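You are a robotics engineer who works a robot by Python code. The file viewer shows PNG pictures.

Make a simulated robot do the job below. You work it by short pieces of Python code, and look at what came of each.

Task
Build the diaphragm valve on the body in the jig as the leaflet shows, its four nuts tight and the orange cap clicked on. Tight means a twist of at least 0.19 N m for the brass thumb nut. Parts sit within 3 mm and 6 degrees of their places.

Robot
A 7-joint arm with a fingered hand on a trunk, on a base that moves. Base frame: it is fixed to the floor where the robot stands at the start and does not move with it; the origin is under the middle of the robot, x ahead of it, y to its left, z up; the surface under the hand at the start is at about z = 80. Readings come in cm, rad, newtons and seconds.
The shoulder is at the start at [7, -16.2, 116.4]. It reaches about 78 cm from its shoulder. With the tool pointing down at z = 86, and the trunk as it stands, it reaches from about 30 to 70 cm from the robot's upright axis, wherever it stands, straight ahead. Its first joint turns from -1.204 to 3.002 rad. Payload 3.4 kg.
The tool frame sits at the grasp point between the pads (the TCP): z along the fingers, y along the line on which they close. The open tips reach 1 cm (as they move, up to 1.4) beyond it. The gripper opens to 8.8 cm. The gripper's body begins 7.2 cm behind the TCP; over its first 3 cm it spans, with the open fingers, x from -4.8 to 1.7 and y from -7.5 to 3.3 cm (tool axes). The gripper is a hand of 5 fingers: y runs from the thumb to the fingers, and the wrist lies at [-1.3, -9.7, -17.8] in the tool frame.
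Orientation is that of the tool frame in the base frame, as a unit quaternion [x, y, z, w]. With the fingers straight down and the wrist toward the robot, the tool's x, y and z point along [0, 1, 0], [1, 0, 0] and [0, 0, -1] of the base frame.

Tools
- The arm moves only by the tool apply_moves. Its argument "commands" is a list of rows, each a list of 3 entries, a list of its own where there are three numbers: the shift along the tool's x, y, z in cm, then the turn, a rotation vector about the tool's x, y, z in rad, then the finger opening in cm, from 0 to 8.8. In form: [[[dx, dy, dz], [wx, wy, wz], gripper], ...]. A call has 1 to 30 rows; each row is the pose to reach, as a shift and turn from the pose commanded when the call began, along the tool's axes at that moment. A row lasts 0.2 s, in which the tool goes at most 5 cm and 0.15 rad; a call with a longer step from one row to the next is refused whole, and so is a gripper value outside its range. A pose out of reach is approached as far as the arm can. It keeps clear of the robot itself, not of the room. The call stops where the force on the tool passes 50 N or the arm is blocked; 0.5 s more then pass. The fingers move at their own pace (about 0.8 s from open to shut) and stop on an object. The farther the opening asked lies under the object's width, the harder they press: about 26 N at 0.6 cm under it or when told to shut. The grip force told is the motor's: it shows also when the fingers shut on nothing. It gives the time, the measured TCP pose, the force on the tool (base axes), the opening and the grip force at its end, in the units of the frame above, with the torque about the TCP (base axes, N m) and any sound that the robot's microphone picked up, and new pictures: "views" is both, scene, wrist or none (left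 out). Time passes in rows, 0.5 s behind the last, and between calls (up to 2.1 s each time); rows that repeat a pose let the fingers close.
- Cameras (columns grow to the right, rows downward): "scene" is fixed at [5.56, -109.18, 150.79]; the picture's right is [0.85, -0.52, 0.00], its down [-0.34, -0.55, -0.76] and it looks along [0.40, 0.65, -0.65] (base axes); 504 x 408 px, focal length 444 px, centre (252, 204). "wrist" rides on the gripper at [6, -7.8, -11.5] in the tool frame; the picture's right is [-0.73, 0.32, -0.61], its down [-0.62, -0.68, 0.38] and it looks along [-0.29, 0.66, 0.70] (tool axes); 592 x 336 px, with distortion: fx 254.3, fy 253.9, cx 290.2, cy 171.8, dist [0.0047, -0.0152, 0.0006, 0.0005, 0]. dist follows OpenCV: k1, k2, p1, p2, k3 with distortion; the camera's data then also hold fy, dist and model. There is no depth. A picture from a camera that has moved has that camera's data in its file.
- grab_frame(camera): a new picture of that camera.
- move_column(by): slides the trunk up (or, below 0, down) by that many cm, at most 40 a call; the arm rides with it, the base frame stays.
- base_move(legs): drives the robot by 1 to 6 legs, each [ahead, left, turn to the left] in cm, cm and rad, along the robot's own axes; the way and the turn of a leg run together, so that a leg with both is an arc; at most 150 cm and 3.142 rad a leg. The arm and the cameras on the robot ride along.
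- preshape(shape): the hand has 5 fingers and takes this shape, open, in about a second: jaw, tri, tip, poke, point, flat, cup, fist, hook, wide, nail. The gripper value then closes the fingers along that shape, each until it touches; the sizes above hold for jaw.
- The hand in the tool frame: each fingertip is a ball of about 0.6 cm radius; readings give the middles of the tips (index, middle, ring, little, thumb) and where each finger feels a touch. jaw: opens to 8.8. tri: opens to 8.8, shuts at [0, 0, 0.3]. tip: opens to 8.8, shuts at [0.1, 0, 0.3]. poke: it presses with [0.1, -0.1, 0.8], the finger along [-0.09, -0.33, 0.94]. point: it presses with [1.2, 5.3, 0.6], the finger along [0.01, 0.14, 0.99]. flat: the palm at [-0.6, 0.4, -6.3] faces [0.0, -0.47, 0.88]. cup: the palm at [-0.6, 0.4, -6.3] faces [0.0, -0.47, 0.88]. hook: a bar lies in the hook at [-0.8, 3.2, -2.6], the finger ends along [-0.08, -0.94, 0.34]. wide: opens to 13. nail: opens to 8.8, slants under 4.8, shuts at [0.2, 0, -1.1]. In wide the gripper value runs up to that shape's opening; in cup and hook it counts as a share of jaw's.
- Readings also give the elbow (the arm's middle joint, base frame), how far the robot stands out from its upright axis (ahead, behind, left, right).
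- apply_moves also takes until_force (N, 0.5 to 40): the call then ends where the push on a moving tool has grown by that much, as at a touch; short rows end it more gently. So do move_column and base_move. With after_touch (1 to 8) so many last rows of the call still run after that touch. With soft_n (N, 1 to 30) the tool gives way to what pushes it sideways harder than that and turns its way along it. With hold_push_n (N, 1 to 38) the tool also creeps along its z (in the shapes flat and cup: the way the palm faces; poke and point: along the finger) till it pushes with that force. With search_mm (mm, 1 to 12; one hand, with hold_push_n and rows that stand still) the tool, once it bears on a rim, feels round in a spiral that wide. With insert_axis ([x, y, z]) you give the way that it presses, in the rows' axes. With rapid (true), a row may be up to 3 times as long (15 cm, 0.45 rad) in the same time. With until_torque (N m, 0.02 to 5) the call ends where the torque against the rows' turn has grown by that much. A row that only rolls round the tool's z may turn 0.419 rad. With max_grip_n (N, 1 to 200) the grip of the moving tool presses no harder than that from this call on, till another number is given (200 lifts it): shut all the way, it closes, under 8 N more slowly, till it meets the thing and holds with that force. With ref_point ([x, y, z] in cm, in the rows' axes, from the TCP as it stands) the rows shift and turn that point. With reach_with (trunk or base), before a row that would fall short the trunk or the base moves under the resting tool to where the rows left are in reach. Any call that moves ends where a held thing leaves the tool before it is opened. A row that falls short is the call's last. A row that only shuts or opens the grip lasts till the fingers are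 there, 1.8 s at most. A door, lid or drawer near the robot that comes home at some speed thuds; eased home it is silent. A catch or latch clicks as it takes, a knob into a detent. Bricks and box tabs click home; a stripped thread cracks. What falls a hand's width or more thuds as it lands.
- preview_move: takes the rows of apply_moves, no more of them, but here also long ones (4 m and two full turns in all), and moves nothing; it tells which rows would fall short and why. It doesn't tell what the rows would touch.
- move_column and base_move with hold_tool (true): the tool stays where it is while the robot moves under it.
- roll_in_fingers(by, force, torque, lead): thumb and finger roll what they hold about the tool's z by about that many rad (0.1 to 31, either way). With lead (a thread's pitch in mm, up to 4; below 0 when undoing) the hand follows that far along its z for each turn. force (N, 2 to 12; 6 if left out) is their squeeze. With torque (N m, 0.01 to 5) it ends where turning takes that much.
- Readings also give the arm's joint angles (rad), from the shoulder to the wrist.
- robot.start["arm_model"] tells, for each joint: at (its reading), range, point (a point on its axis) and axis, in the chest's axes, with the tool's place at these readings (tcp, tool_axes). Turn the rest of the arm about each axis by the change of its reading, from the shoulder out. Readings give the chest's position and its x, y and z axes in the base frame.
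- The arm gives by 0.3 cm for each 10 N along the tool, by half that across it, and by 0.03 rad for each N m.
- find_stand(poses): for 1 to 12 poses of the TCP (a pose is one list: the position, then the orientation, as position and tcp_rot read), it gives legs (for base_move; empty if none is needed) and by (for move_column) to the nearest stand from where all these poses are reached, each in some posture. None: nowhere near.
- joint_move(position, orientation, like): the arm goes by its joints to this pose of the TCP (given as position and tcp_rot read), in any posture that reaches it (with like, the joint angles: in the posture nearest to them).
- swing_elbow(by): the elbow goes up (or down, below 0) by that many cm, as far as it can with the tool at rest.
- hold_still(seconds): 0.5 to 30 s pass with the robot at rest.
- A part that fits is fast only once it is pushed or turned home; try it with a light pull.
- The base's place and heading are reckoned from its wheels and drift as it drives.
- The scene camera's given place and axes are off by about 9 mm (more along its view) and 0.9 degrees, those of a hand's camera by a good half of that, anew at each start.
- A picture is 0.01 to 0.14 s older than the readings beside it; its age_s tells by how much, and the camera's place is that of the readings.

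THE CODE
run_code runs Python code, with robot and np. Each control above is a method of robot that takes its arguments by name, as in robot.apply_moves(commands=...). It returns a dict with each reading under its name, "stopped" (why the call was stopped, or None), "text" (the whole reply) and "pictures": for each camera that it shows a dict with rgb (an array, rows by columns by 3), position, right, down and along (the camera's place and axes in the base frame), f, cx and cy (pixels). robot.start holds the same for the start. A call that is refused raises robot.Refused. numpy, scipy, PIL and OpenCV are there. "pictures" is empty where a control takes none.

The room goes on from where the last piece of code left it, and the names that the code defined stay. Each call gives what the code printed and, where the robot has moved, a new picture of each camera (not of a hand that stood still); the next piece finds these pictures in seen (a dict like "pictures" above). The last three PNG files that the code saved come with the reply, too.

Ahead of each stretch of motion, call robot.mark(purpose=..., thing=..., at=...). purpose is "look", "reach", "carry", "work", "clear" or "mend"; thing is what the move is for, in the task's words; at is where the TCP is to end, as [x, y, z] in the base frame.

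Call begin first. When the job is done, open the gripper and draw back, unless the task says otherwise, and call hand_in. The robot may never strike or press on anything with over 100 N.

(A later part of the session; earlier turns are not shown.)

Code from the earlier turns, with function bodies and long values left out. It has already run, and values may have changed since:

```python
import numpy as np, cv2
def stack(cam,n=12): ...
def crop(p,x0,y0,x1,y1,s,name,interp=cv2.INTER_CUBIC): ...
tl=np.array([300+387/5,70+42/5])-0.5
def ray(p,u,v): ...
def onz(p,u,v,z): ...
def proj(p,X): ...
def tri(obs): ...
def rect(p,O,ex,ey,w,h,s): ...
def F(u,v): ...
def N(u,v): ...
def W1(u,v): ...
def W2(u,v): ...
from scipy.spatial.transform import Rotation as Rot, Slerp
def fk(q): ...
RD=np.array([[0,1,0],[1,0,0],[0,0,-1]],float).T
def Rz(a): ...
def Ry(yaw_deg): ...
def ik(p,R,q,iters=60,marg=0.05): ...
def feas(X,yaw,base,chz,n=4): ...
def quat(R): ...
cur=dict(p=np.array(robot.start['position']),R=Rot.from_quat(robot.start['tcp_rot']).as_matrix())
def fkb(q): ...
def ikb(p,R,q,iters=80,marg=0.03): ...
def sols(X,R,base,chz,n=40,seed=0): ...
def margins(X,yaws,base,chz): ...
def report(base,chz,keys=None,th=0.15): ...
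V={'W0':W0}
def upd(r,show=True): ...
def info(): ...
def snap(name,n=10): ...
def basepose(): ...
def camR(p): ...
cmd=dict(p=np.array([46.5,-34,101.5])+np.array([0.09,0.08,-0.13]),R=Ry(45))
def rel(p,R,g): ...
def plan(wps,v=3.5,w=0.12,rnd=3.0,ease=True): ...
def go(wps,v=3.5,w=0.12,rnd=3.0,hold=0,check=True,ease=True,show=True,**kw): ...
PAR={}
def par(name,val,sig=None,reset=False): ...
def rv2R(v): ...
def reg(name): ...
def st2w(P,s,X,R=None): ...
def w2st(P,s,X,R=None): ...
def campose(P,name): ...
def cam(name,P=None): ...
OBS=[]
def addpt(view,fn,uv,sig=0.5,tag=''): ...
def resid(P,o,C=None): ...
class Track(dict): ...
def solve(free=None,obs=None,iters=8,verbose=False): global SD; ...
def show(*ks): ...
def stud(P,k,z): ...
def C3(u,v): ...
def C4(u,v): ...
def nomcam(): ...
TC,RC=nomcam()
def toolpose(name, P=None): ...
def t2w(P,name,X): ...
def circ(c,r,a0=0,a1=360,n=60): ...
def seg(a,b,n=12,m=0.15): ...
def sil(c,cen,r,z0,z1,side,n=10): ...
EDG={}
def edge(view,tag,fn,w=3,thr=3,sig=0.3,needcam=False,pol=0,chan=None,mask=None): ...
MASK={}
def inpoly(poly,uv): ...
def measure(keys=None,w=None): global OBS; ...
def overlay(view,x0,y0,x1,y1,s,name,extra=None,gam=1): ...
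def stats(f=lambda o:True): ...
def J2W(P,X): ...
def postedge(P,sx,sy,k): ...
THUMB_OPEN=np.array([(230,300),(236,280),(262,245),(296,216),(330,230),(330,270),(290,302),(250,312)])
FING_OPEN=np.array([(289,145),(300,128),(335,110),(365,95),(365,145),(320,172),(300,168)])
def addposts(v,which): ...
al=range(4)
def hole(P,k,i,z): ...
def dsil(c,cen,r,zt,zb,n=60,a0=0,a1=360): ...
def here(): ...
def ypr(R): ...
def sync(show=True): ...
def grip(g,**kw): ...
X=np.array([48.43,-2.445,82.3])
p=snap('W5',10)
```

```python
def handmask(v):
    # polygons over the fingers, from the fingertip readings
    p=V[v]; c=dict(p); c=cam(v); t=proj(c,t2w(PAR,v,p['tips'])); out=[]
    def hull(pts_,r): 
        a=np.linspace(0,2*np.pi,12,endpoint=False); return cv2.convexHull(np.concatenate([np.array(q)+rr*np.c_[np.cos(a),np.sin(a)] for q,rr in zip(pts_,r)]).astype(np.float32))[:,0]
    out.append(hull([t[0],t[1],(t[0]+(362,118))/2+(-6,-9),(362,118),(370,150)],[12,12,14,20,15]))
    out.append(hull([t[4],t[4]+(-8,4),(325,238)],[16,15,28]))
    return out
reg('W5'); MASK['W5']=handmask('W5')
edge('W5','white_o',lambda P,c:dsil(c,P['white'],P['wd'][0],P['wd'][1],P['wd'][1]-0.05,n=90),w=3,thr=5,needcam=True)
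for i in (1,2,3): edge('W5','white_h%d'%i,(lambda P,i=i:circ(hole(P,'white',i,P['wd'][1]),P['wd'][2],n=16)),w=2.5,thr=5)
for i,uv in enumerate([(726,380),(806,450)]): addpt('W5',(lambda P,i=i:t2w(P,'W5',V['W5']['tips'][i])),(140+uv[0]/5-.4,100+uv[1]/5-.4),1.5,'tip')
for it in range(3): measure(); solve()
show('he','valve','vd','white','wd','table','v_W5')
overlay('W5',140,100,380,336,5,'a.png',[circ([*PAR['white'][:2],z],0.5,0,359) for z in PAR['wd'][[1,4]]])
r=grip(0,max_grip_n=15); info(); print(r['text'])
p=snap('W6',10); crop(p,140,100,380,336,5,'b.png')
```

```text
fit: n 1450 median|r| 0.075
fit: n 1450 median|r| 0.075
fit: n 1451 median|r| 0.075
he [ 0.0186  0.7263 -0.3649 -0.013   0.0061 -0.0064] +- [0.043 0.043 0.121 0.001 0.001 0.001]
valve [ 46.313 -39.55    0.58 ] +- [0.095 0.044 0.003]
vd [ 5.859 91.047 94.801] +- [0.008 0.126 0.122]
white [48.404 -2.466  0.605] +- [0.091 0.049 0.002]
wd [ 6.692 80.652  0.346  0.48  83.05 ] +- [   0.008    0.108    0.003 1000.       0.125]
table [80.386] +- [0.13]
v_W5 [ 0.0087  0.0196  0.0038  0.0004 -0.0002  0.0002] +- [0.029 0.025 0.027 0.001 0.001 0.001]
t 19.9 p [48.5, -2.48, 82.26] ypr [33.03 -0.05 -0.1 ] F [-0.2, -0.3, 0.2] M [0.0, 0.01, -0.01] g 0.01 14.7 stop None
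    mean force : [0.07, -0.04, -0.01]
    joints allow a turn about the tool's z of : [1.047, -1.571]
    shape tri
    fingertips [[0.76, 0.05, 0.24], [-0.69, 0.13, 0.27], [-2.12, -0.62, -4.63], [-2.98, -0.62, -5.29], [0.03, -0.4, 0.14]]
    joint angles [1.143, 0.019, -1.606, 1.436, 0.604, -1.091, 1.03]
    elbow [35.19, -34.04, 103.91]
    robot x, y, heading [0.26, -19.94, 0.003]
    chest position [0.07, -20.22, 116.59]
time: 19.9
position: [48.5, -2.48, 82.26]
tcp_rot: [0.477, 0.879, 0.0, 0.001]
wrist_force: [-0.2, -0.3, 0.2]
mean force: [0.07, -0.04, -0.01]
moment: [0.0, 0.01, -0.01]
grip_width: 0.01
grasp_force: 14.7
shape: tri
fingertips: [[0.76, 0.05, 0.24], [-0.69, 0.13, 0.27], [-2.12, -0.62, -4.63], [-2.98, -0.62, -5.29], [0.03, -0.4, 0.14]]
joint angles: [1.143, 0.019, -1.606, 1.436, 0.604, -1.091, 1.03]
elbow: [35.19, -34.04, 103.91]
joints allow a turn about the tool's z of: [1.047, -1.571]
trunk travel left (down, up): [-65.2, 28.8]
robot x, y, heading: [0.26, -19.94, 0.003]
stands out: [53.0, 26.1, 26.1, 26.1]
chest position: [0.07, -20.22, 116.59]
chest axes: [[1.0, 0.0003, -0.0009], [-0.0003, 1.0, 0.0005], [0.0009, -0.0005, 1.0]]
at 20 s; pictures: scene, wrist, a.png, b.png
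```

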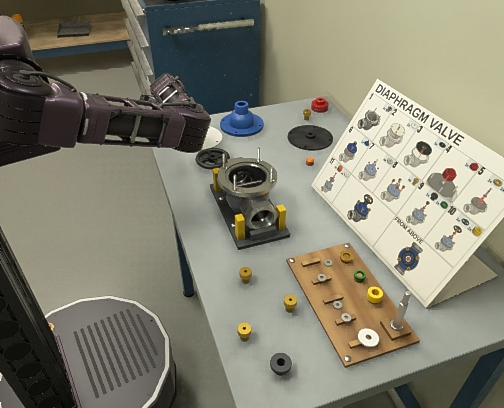

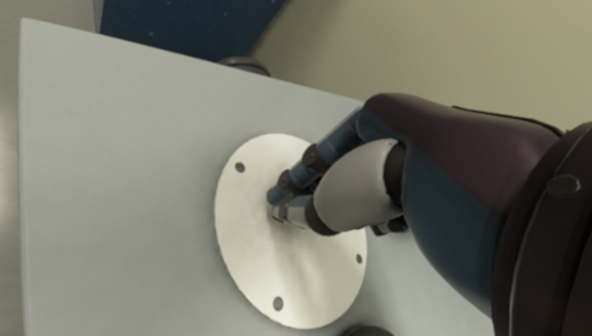

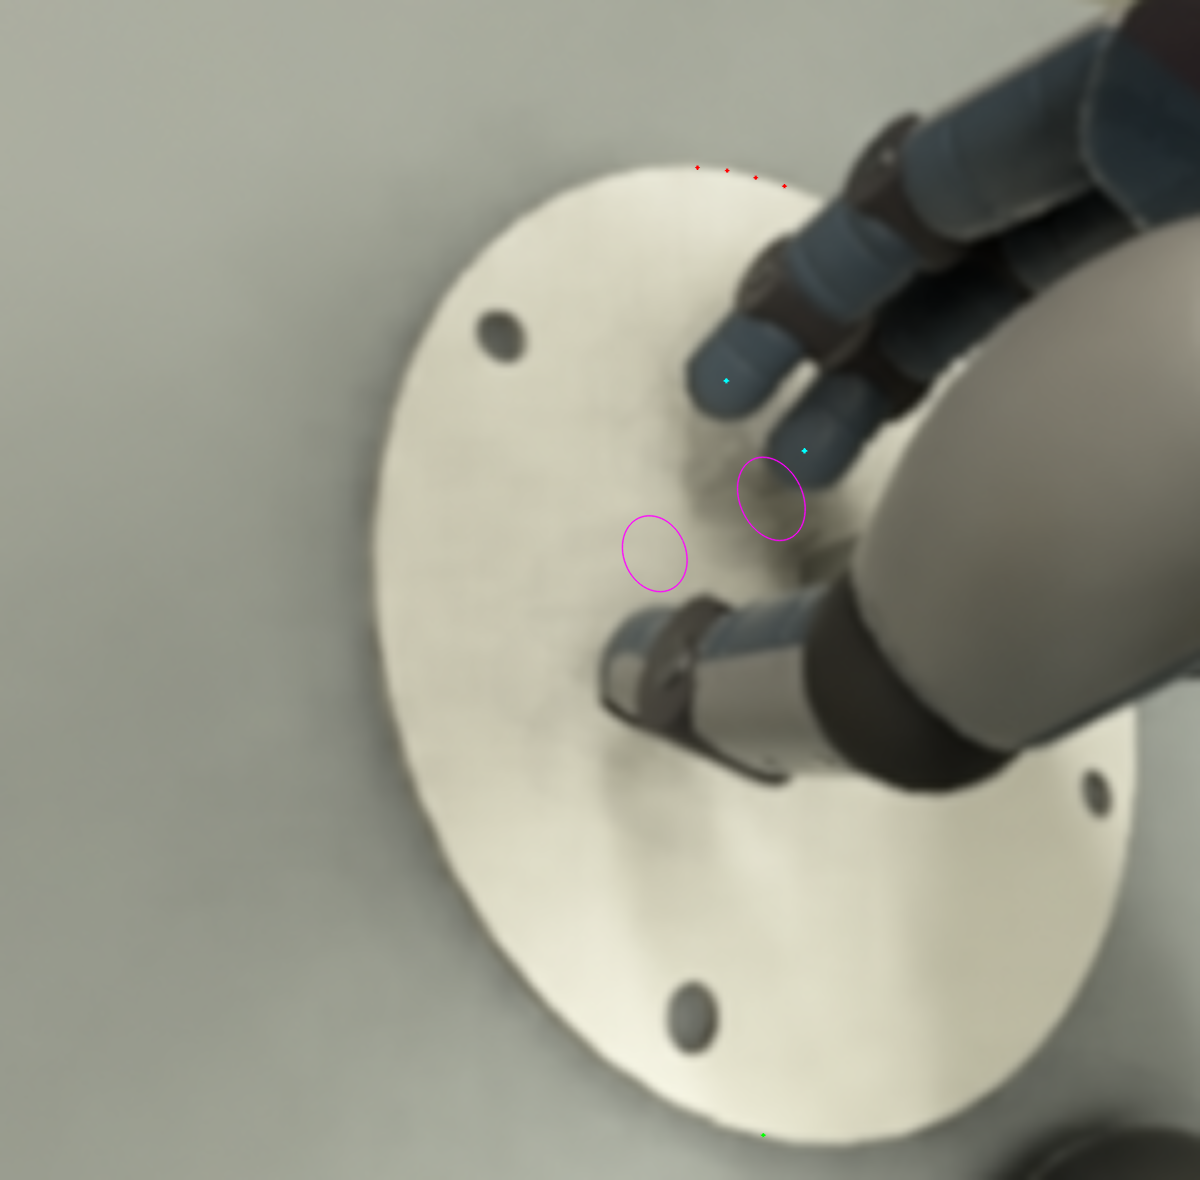

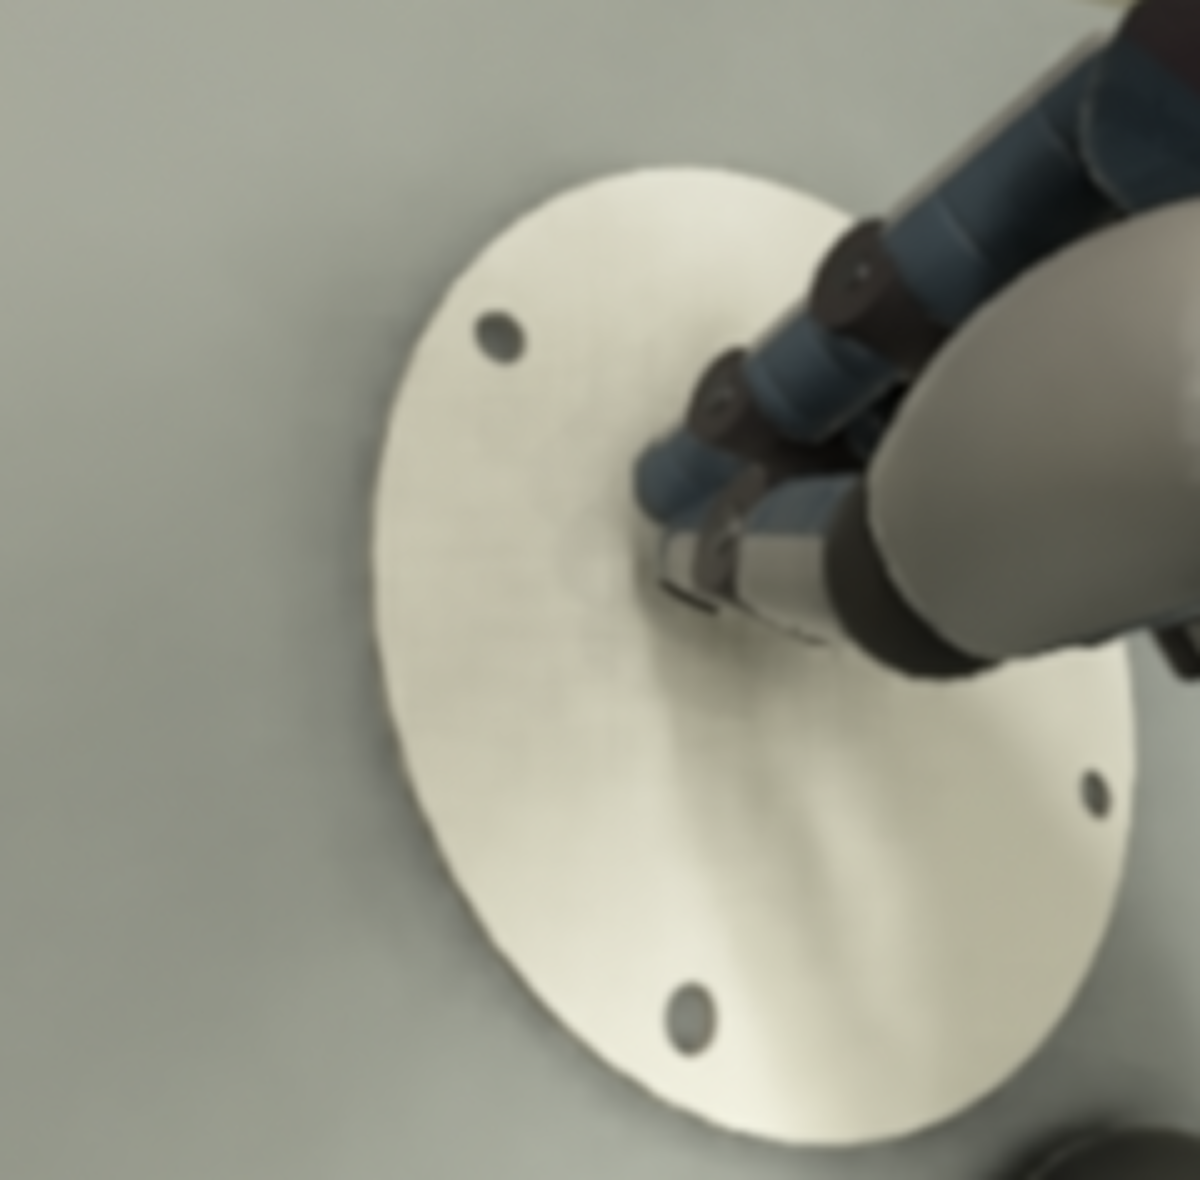

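```python
for k in [k for k in EDG if k[0]=='W5']: EDG.pop(k)
OBS[:]=[o for o in OBS if not(o['view']=='W5' and o['tag']!='tip')]
def C5(u,v): return (140+u/5-.4,100+v/5-.4)
c=cam('W5')
for z in (80.65,81.5):
  H=[onz(c,*C5(*uv),z) for uv in [(500,336),(692,1017),(1097,793)]]
  print(np.round(H,2),np.linalg.norm(H[0]-H[1]),np.linalg.norm(H[1]-H[2]),np.linalg.norm(H[0]-H[2])/2,(H[0]+H[2])/2)
print([hole(PAR,'white',i,80.65).round(2) for i in range(4)])
ex=[circ([*PAR['white'][:2],80.65],6.7,0,359)]+[circ(hole(PAR,'white',i,80.65),0.35,0,359) for i in range(4)]
overlay('W5',140,100,400,336,5,'a.png',ex)
s=stack('scene',10); crop(s,140,90,260,180,8,'b.png')
```

```text
[[47.6   0.84 80.65]
 [46.15 -7.32 80.65]
 [54.35 -8.81 80.65]] 8.29018594319775 8.331476765379564 5.889331404183145 [50.97685816 -3.98281143 80.65      ]
[[46.99  0.63 81.5 ]
 [45.64 -7.   81.5 ]
 [53.3  -8.39 81.5 ]] 7.751083676036688 7.789689398511005 5.5063542389166535 [50.14630648 -3.88184571 81.5       ]
[array([53.22,  0.87, 80.65]), array([45.07,  2.35, 80.65]), array([43.58, -5.8 , 80.65]), array([51.74, -7.28, 80.65])]
at 20 s; pictures: a.png, b.png
```

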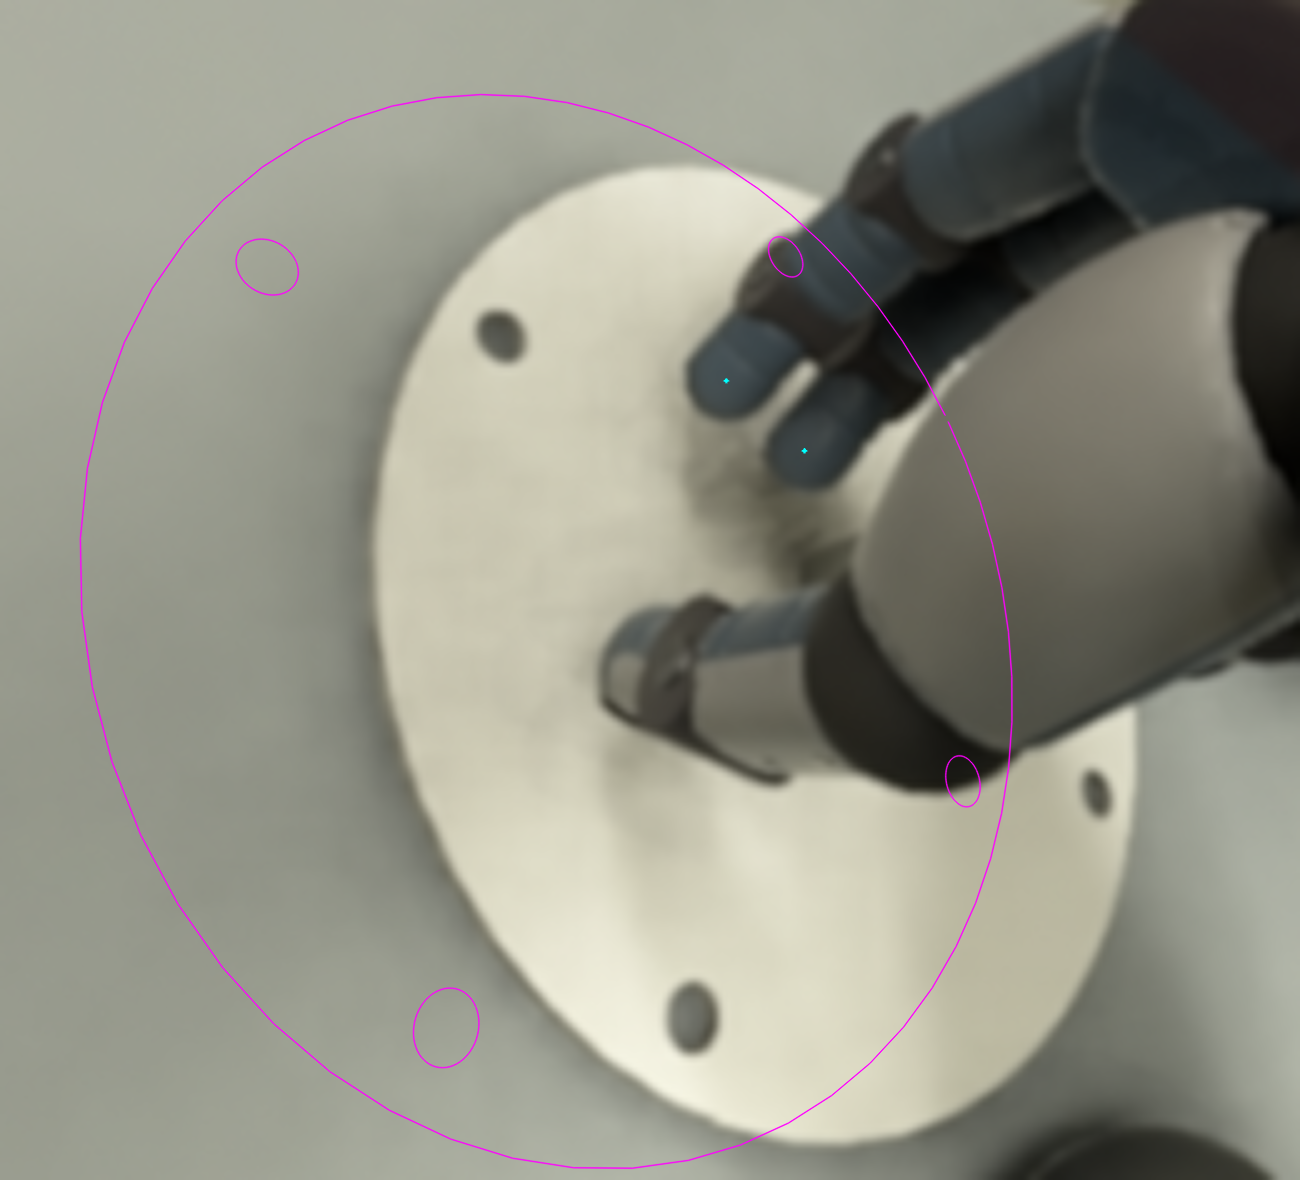

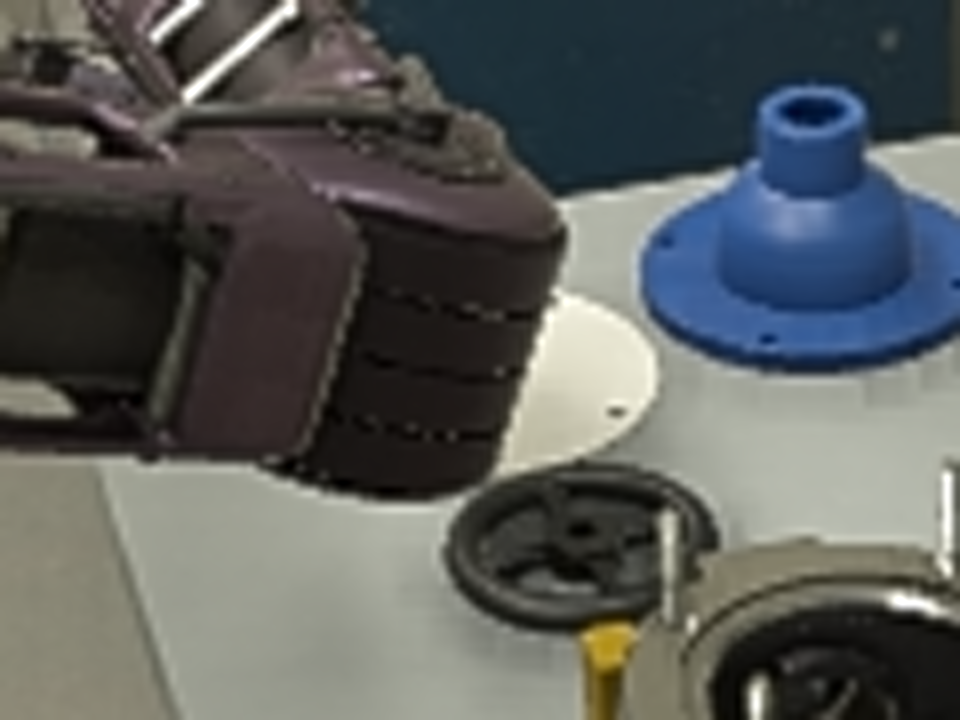

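```python
par('white2',[50.98,-3.98,np.radians(35)])
edge('W5','white_o',lambda P,c:dsil(c,P['white2'],P['wd'][0],P['wd'][1],P['wd'][1]-0.05,n=90),w=3,thr=5,needcam=True)
for i in (1,2,3): edge('W5','white_h%d'%i,(lambda P,i=i:circ(hole(P,'white2',i,P['wd'][1]),P['wd'][2],n=16)),w=2.5,thr=5)
for it in range(3): measure(lambda k:k[0]=='W5'); solve()
show('he','valve','vd','white','white2','wd','table','v_W5'); stats(lambda o:o['view']=='W5')
X=np.array([*PAR['white2'][:2],82.3]); sync()
robot.mark(purpose='mend',thing='white diaphragm',at=X.tolist())
d=cmd['R'].T@(X-cmd['p']); print(d)
mid=cmd['p']+cmd['R']@np.array([0.5*d[0]*0.6,d[1]*0.85,0])
r=go([(cmd['p']+cmd['R']@[0,0.4,0],Ry(33),2.8),(mid,Ry(33),2.8),(X,Ry(33),2.8)],v=[0.2,0.7,0.9],rnd=1.5)
p=snap('W7',10); reg('W7'); MASK['W7']=handmask('W7')
ex=[circ([*PAR['white2'][:2],80.65],6.7,0,359)]+[circ(hole(PAR,'white2',i,80.65),0.35,0,359) for i in range(4)]+[circ([*PAR['white2'][:2],z],0.5,0,359) for z in PAR['wd'][[1,4]]]
overlay('W7',140,100,400,336,5,'a.png',ex)
```

```text
fit: n 1521 median|r| 0.078
fit: n 1521 median|r| 0.079
fit: n 1521 median|r| 0.079
he [ 0.0185  0.737  -0.3406 -0.0126  0.0063 -0.0061] +- [0.043 0.043 0.121 0.001 0.001 0.001]
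valve [ 46.346 -39.548   0.58 ] +- [0.096 0.044 0.003]
vd [ 5.866 91.013 94.767] +- [0.008 0.127 0.122]
white [48.44  -2.441  0.605] +- [0.092 0.054 0.002]
white2 [50.988 -4.     0.608] +- [0.096 0.054 0.002]
wd [ 6.696 80.628  0.349  0.48  83.025] +- [   0.009    0.108    0.003 1000.       0.125]
table [80.361] +- [0.131]
v_W5 [-0.     -0.     -0.0024  0.0002 -0.0003  0.    ] +- [0.03  0.03  0.022 0.001 0.001 0.001]
  W5 white_o 43 med -0.03 mad 0.12
  W5 white_h1 16 med -0.04 mad 0.08
  W5 white_h2 16 med 0.10 mad 0.06
sync: actual [48.44 -2.53 82.28] [33.03 -0.03 -0.11] minus cmd [ 0.01 -0.    0.01] [ 0.   -0.   -0.01]
[-2.61704892  1.33235204 -0.01391818]
t 21.7 p [51.04, -3.79, 82.31] ypr [33.03 -0.05 -0.1 ] F [0.3, 0.6, -0.3] M [-0.01, -0.01, 0.02] g 2.72 0.1 stop None
    joints allow a turn about the tool's z of : [1.047, -1.396]
at 22 s; pictures: scene, wrist, a.png
```

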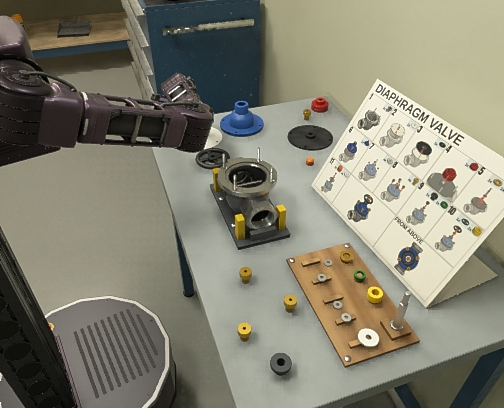

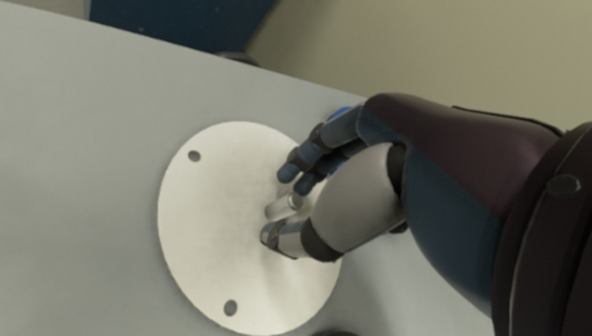

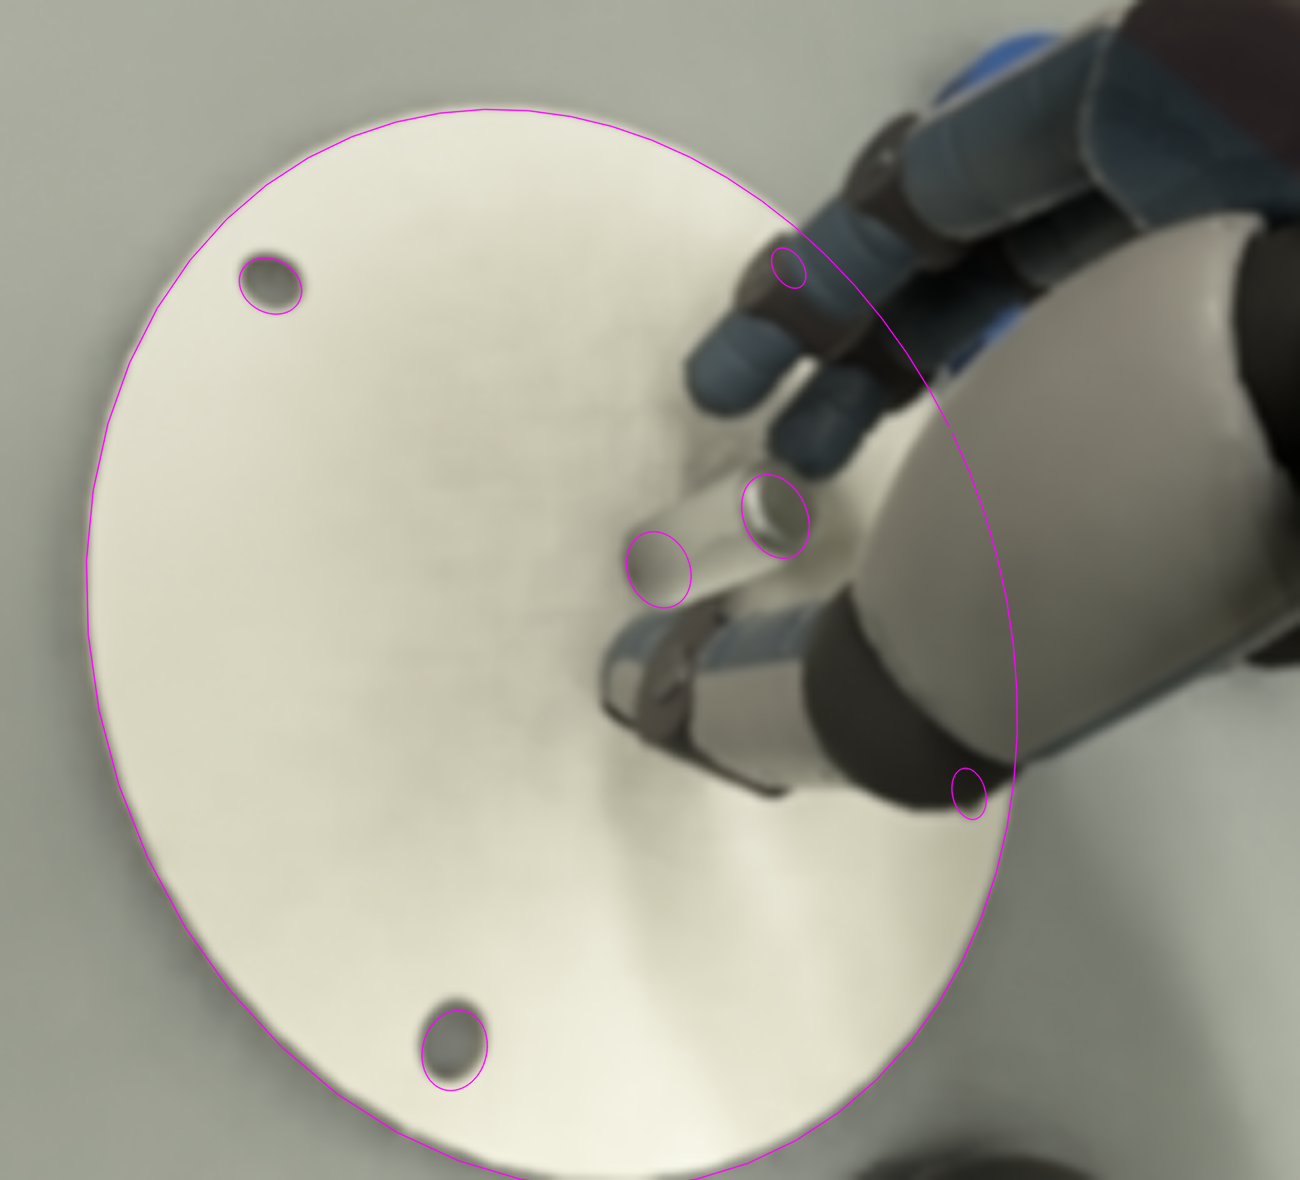

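```python
sync_=here(); print(sync_[0],cmd['p'])
robot.mark(purpose='reach',thing='white diaphragm',at=cmd['p'].tolist())
r=grip(0,max_grip_n=15); info()
p=snap('W8',10); reg('W8'); overlay('W8',140,100,400,336,5,'a.png',ex)
```

```text
[51.02291291 -3.83102985 82.31966537] [50.988058  -3.9996051 82.3      ]
t 23.3 p [51.03, -3.87, 82.17] ypr [33.03  0.1  -0.05] F [-0.9, -1.1, -0.1] M [-0.01, -0.05, -0.01] g 0.38 10.8 stop None
    mean force : [0.14, 0.01, 0.13]
    touch : [[0.37, 0.31, 0.25], [-0.45, 0.58, 0.43], None, None, [-0.09, -0.51, 0.21]]
    joints allow a turn about the tool's z of : [1.047, -1.396]
    shape tri
    fingertips [[0.68, 0.47, 0.31], [-0.73, 0.88, 0.3], [-2.09, -0.65, -4.96], [-2.98, -0.71, -5.53], [0.09, -0.78, 0.23]]
    joint angles [1.155, 0.04, -1.587, 1.37, 0.651, -1.03, 0.949]
    elbow [35.14, -35.01, 103.92]
    robot x, y, heading [0.26, -19.94, 0.003]
    chest position [0.09, -20.22, 116.59]
at 23 s; pictures: scene, wrist, a.png
```

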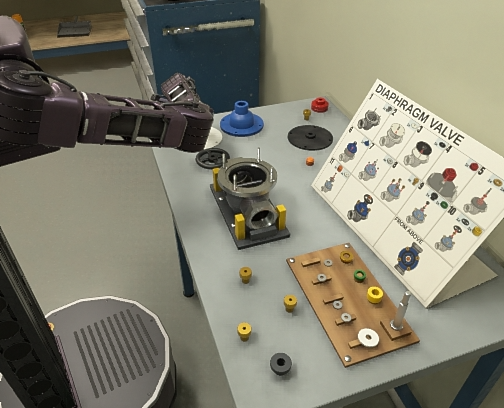

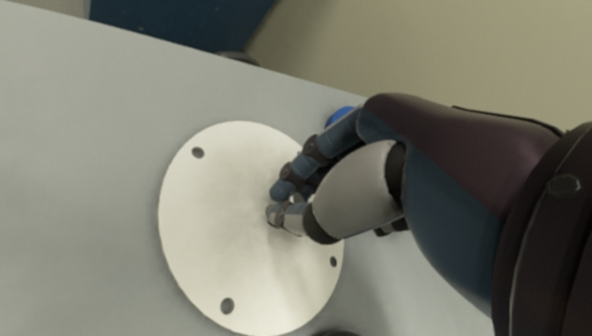

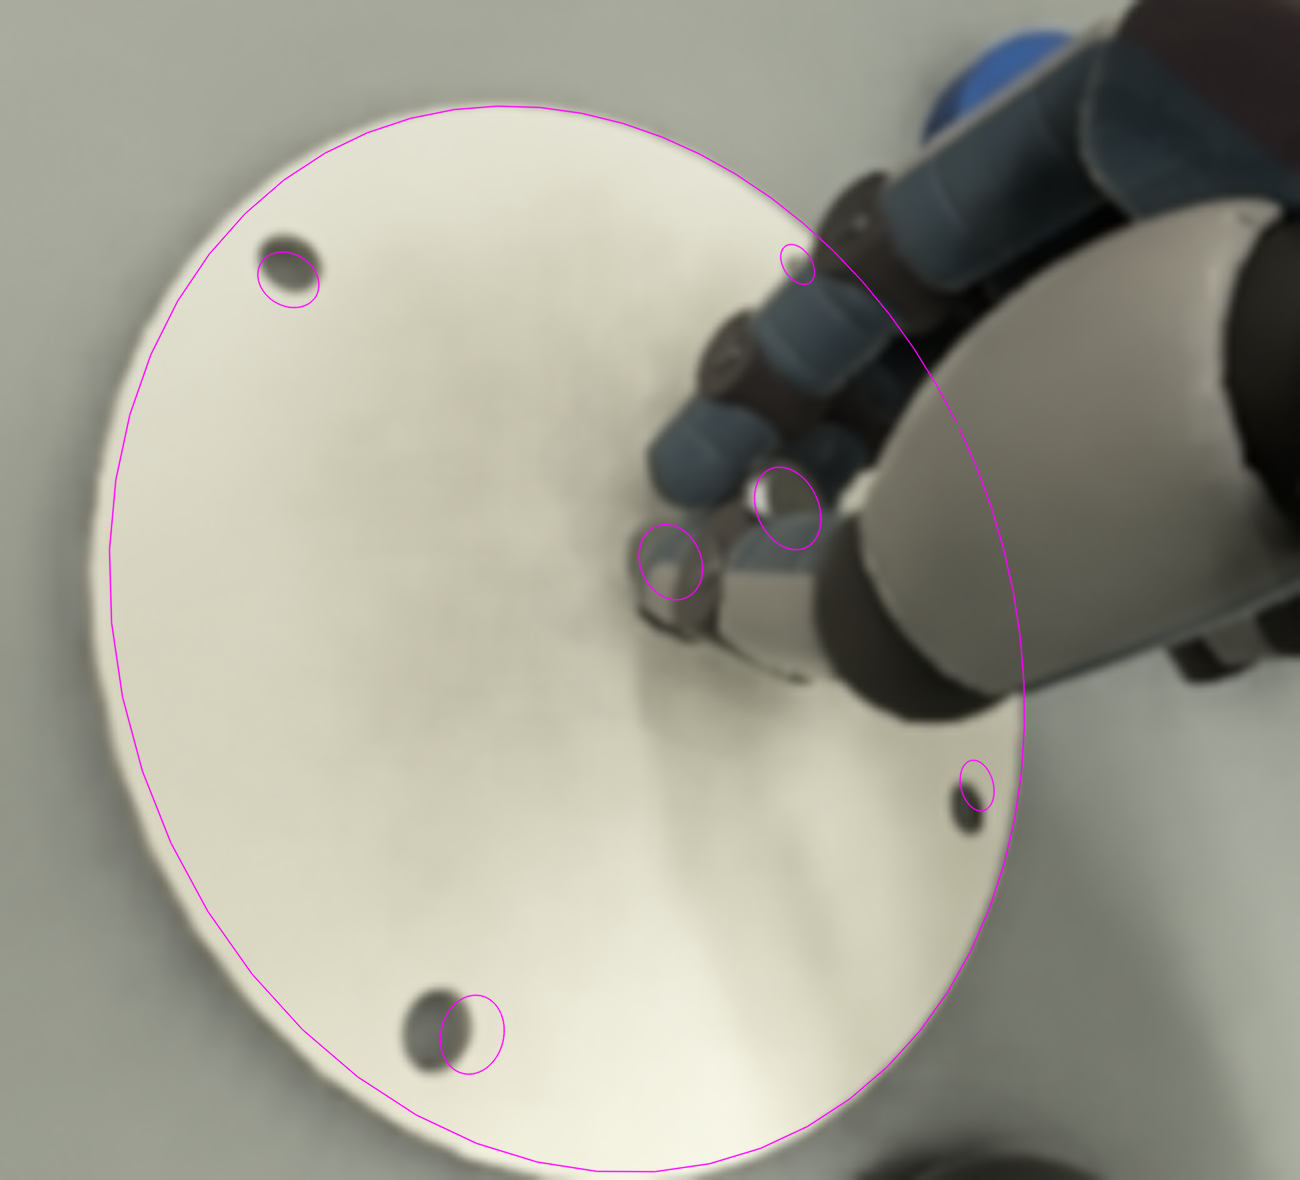

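```python
cmd['p']=0.5*(cmd['p']+here()[0])+[0,0.04,0]
X=np.array([46.35,-39.55,98.2])
robot.mark(purpose='carry',thing='white diaphragm',at=[46.35,-39.55,93.0])
r=go([(cmd['p']+[0,0,4],Ry(33),0),((50,-12,95),Ry(33),0),((48,-25,99.5),Ry(33),0),(X+[0,1,1],Ry(34),0),(X,Ry(34),0)],v=[1.5,3,3,3,1.2]); info()
p=snap('W9',14); reg('W9'); crop(p,100,80,420,336,4,'a.png')
```

```text
t 28.2 p [46.44, -39.41, 98.17] ypr [33.95  0.52  0.24] F [0.6, -0.2, -1.3] M [-0.04, 0.0, 0.0] g 0.15 14.4 stop None
    touch : [None, [-0.59, 0.87, 0.41], None, None, [0.31, 0.01, 0.24]]
    joints allow a turn about the tool's z of : [2.269, -1.745]
    shape tri
    fingertips [[0.73, 0.22, 0.21], [-0.91, 0.97, 0.43], [-2.07, -0.38, -5.5], [-3.01, -0.56, -5.87], [0.31, -0.36, 0.07]]
    joint angles [1.422, 1.201, -1.408, 2.096, 1.33, -1.012, 0.353]
    elbow [20.88, -64.32, 114.88]
    robot x, y, heading [0.26, -19.94, 0.003]
    chest position [0.07, -20.46, 116.41]
at 28 s; pictures: scene, wrist, a.png
```

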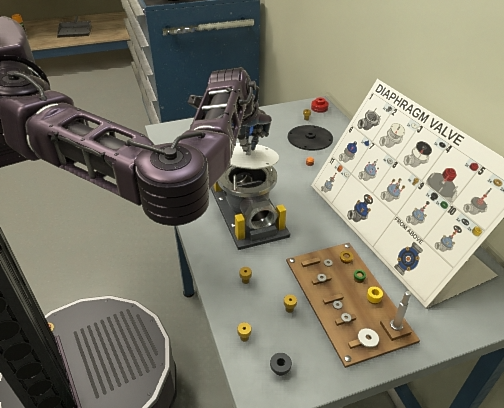

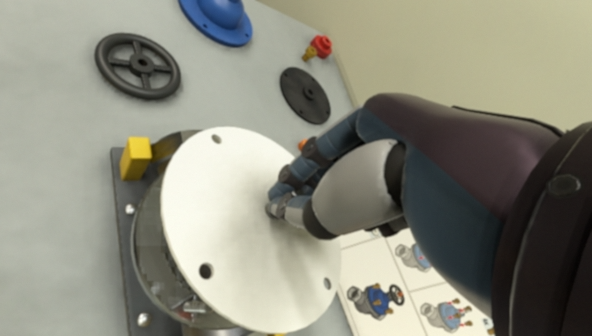

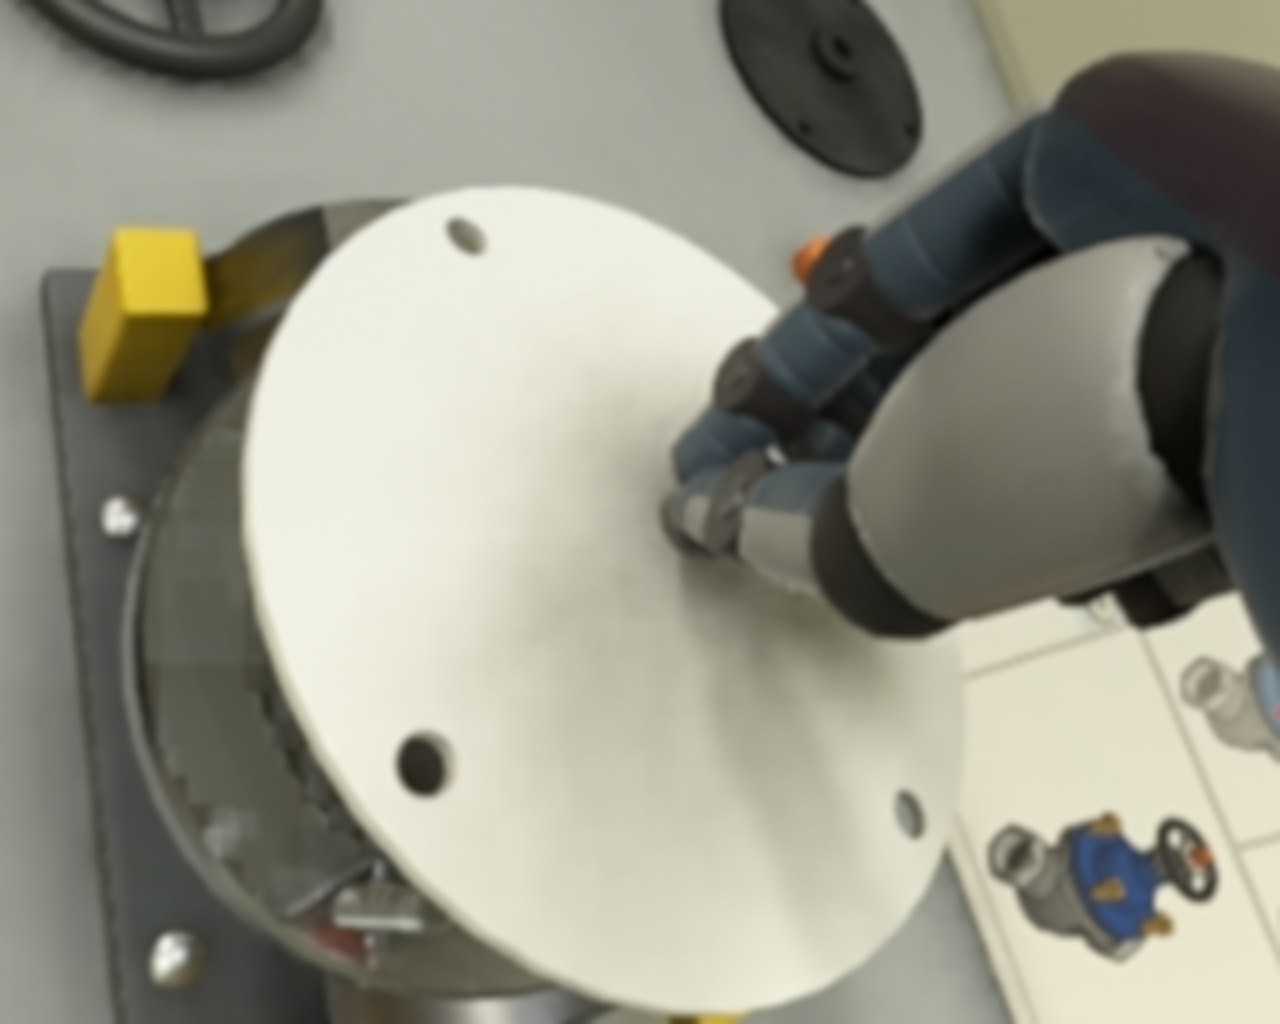

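```python
def body(P,k,X):
    d=P[k]; return np.array(X,float)@(rv2R([d[3],d[4],0])@Rz(d[5])).T+d[:3]
def bodyR(P,k): d=P[k]; return rv2R([d[3],d[4],0])@Rz(d[5])
def bsil(P,k,c,r,zt,zb,n=90,a0=0,a1=360,cen=(0,0)):
    o=bodyR(P,k).T@(c['position']-P[k][:3]); return body(P,k,dsil({'position':o},cen,r,zt,zb,n,a0,a1))
def lhole(P,i,z=0): return np.array([P['vd'][0]*np.cos(i*np.pi/2),P['vd'][0]*np.sin(i*np.pi/2),z])
def C9(u,v): return (100+u/4-.375,80+v/4-.375)
MASK['W9']=handmask('W9')
par('h9',[46.35,-39.55,96.5,0,0,np.radians(15)],reset=True)
ob0=len(OBS)
for i,uv in ((1,(466,236)),(2,(425,764)),(3,(908,814))): addpt('W9',(lambda P,i=i:body(P,'h9',lhole(P,i))),C9(*uv),0.5,'hh')
addpt('W9',lambda P:body(P,'h9',[0,0,1.3]),C9(728,510),4,'hh')
solve(free=['h9']); show('h9')
OBS.pop()
edge('W9','white_o',lambda P,c:bsil(P,'h9',c,P['wd'][0],0,-0.2),w=5,thr=5,needcam=True)
for it in range(3): measure(lambda k:k[0]=='W9'); solve(free=['h9'])
for it in range(2): measure(lambda k:k[0]=='W9',w=2); solve(free=['h9'])
show('h9'); print(np.degrees(PAR['h9'][3:])); o,R=toolpose('W9'); print(o,ypr(R), R.T@(PAR['h9'][:3]-o))
print([body(PAR,'h9',lhole(PAR,i)).round(2) for i in range(4)])
overlay('W9',100,80,420,336,4,'a.png',[postedge(PAR,-1,1,k) for k in range(4)]+[np.array([stud(PAR,k,91),stud(PAR,k,94.8)]) for k in 'ABCD'])
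s=stack('scene',10); crop(s,200,110,300,210,10,'b.png')
```

```text
fit: n 8 median|r| 0.017
h9 [ 46.498 -39.529  96.557  -0.121   0.17    0.224] +- [0.043 0.018 0.053 0.006 0.012 0.004]
fit: n 57 median|r| 0.094
fit: n 56 median|r| 0.101
fit: n 56 median|r| 0.101
fit: n 56 median|r| 0.101
fit: n 56 median|r| 0.101
h9 [ 46.478 -39.53   96.574  -0.121   0.169   0.224] +- [0.006 0.004 0.017 0.002 0.002 0.003]
[-6.92877893  9.70722489 12.843274  ]
[ 46.47999566 -39.51393954  98.23194189] [33.91  0.43  0.24] [-0.01886057  0.00149292  1.65755363]
[array([ 52.1 , -38.29,  95.46]), array([ 45.13, -33.84,  96.11]), array([ 40.85, -40.77,  97.69]), array([ 47.82, -45.22,  97.04])]
at 28 s; pictures: a.png, b.png
```

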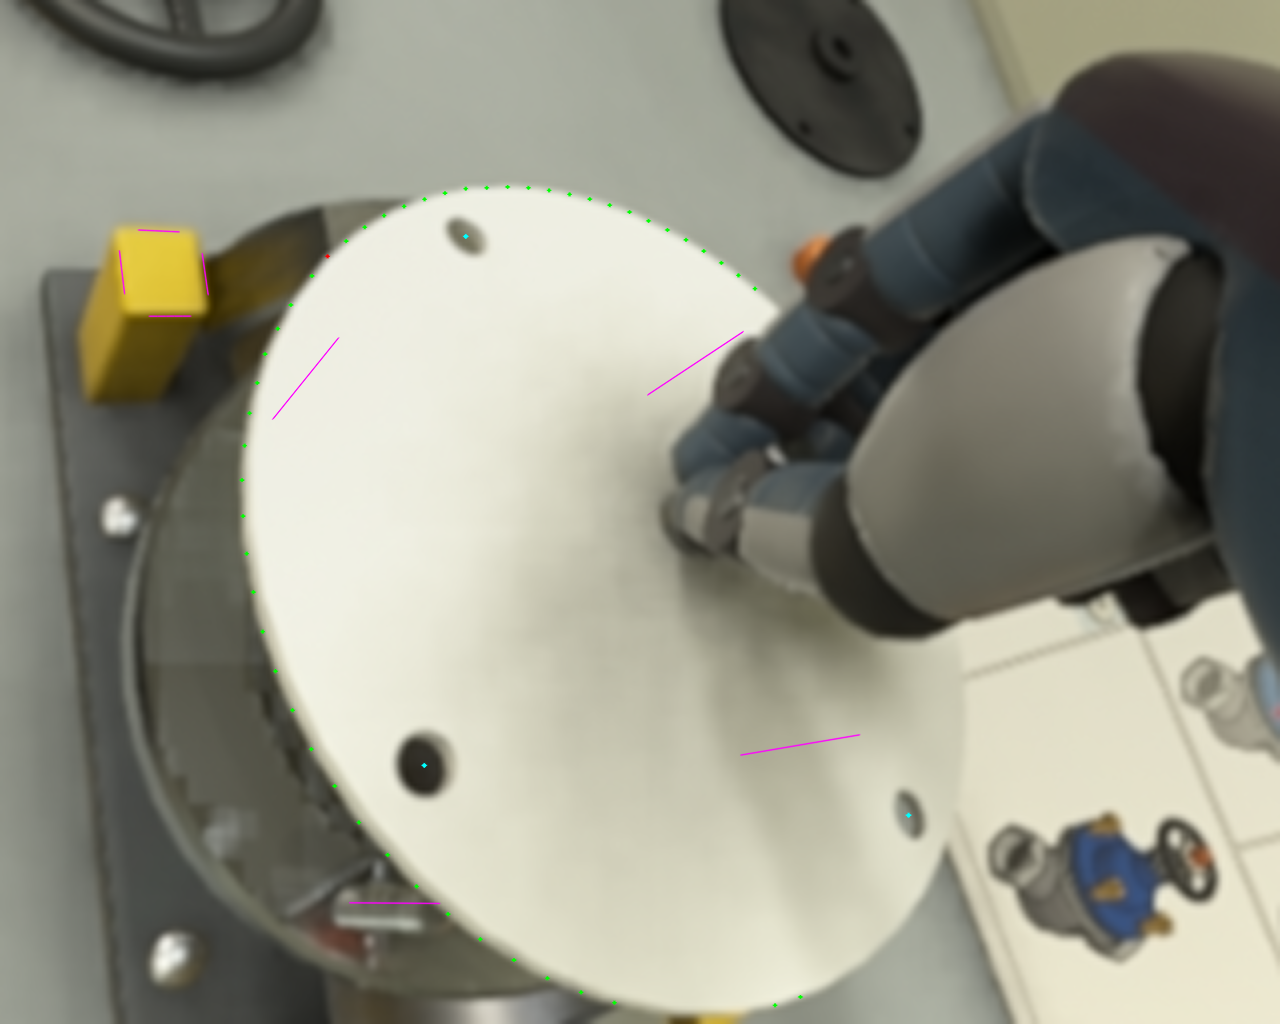

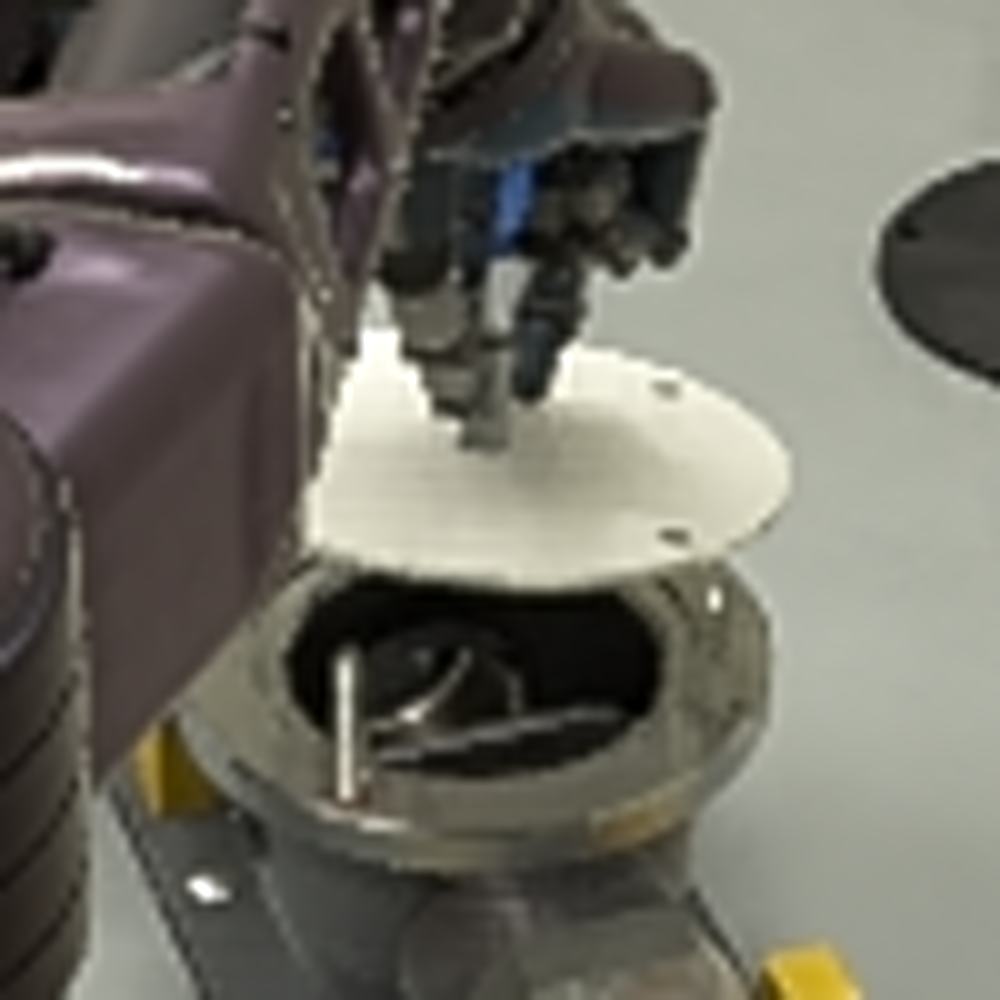

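```python
def blob(v,uv,r=7,dark=True):
    im=V[v]['rgb'].mean(2); u,w_=uv
    for it in range(4):
        y,x=np.mgrid[int(w_)-r-2:int(w_)+r+3,int(u)-r-2:int(u)+r+3]; I=im[np.clip(y,0,im.shape[0]-1),np.clip(x,0,im.shape[1]-1)]; d=np.hypot(x-u,y-w_)
        bg=np.median(I[(d>r)&(d<r+2)]); D=(bg-I if dark else I-bg); mx=D[d<r].max(); W=np.clip((D-0.25*mx)/(0.4*mx),0,1)*(d<=r)
        u,w_=(W*x).sum()/W.sum(),(W*y).sum()/W.sum()
    return u,w_
def fitheld(v,key,init,rad,th,holes,w0=5,thr=5,dark=True,hr=None):
    par(key,init,reset=True)
    edge(v,'held_o',lambda P,c:bsil(P,key,c,rad,0,-th),w=w0,thr=thr,needcam=True)
    for it in range(2):
        OBS[:]=[o for o in OBS if not(o['view']==v and o['tag']=='hh')]
        c=cam(v)
        for i in holes:
            X=body(PAR,key,lhole(PAR,i,-th/2)); uv=proj(c,X)[0]; rr=int(0.35*254/((X-c['position'])@c['along'])*1.25+2.5)
            addpt(v,(lambda P,i=i:body(P,key,lhole(P,i,-th/2))),blob(v,uv,rr,dark),0.25,'hh')
        measure(lambda k:k==(v,'held_o'),w=w0 if it==0 else 2); solve(free=[key])
    o,R=toolpose(v); print(key,PAR[key][:3].round(3),np.degrees(PAR[key][3:]).round(2),'tool',o.round(2),ypr(R),'in hand',(R.T@(PAR[key][:3]-o)).round(2),np.degrees(Rot.from_matrix(RD@R.T@bodyR(PAR,key)).as_euler('ZYX')).round(2))
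def newview(v,n=14):
    snap(v,n); reg(v); MASK[v]=handmask(v)
fitheld('W9','h9',PAR['h9'],6.696,0.2,[1,2,3])
newview('W10'); fitheld('W10','h10',PAR['h9'],6.696,0.2,[1,2,3])
overlay('W10',100,80,420,336,4,'a.png',[postedge(PAR,-1,1,k) for k in range(4)]+[np.array([stud(PAR,k,91),stud(PAR,k,94.8)]) for k in 'ABCD'])
```

```text
fit: n 106 median|r| 0.093
fit: n 106 median|r| 0.104
h9 [ 46.477 -39.53   96.579] [-6.95  9.7  12.53] tool [ 46.48 -39.51  98.23] [33.91  0.43  0.24] in hand [-0.02  0.    1.65] [-21.84  10.48  -4.81]
fit: n 56 median|r| 0.111
fit: n 56 median|r| 0.116
h10 [ 46.475 -39.53   96.589] [-7.03  9.68 12.56] tool [ 46.48 -39.51  98.23] [33.91  0.43  0.24] in hand [-0.02 -0.    1.64] [-21.82  10.48  -4.88]
at 28 s; pictures: a.png
```

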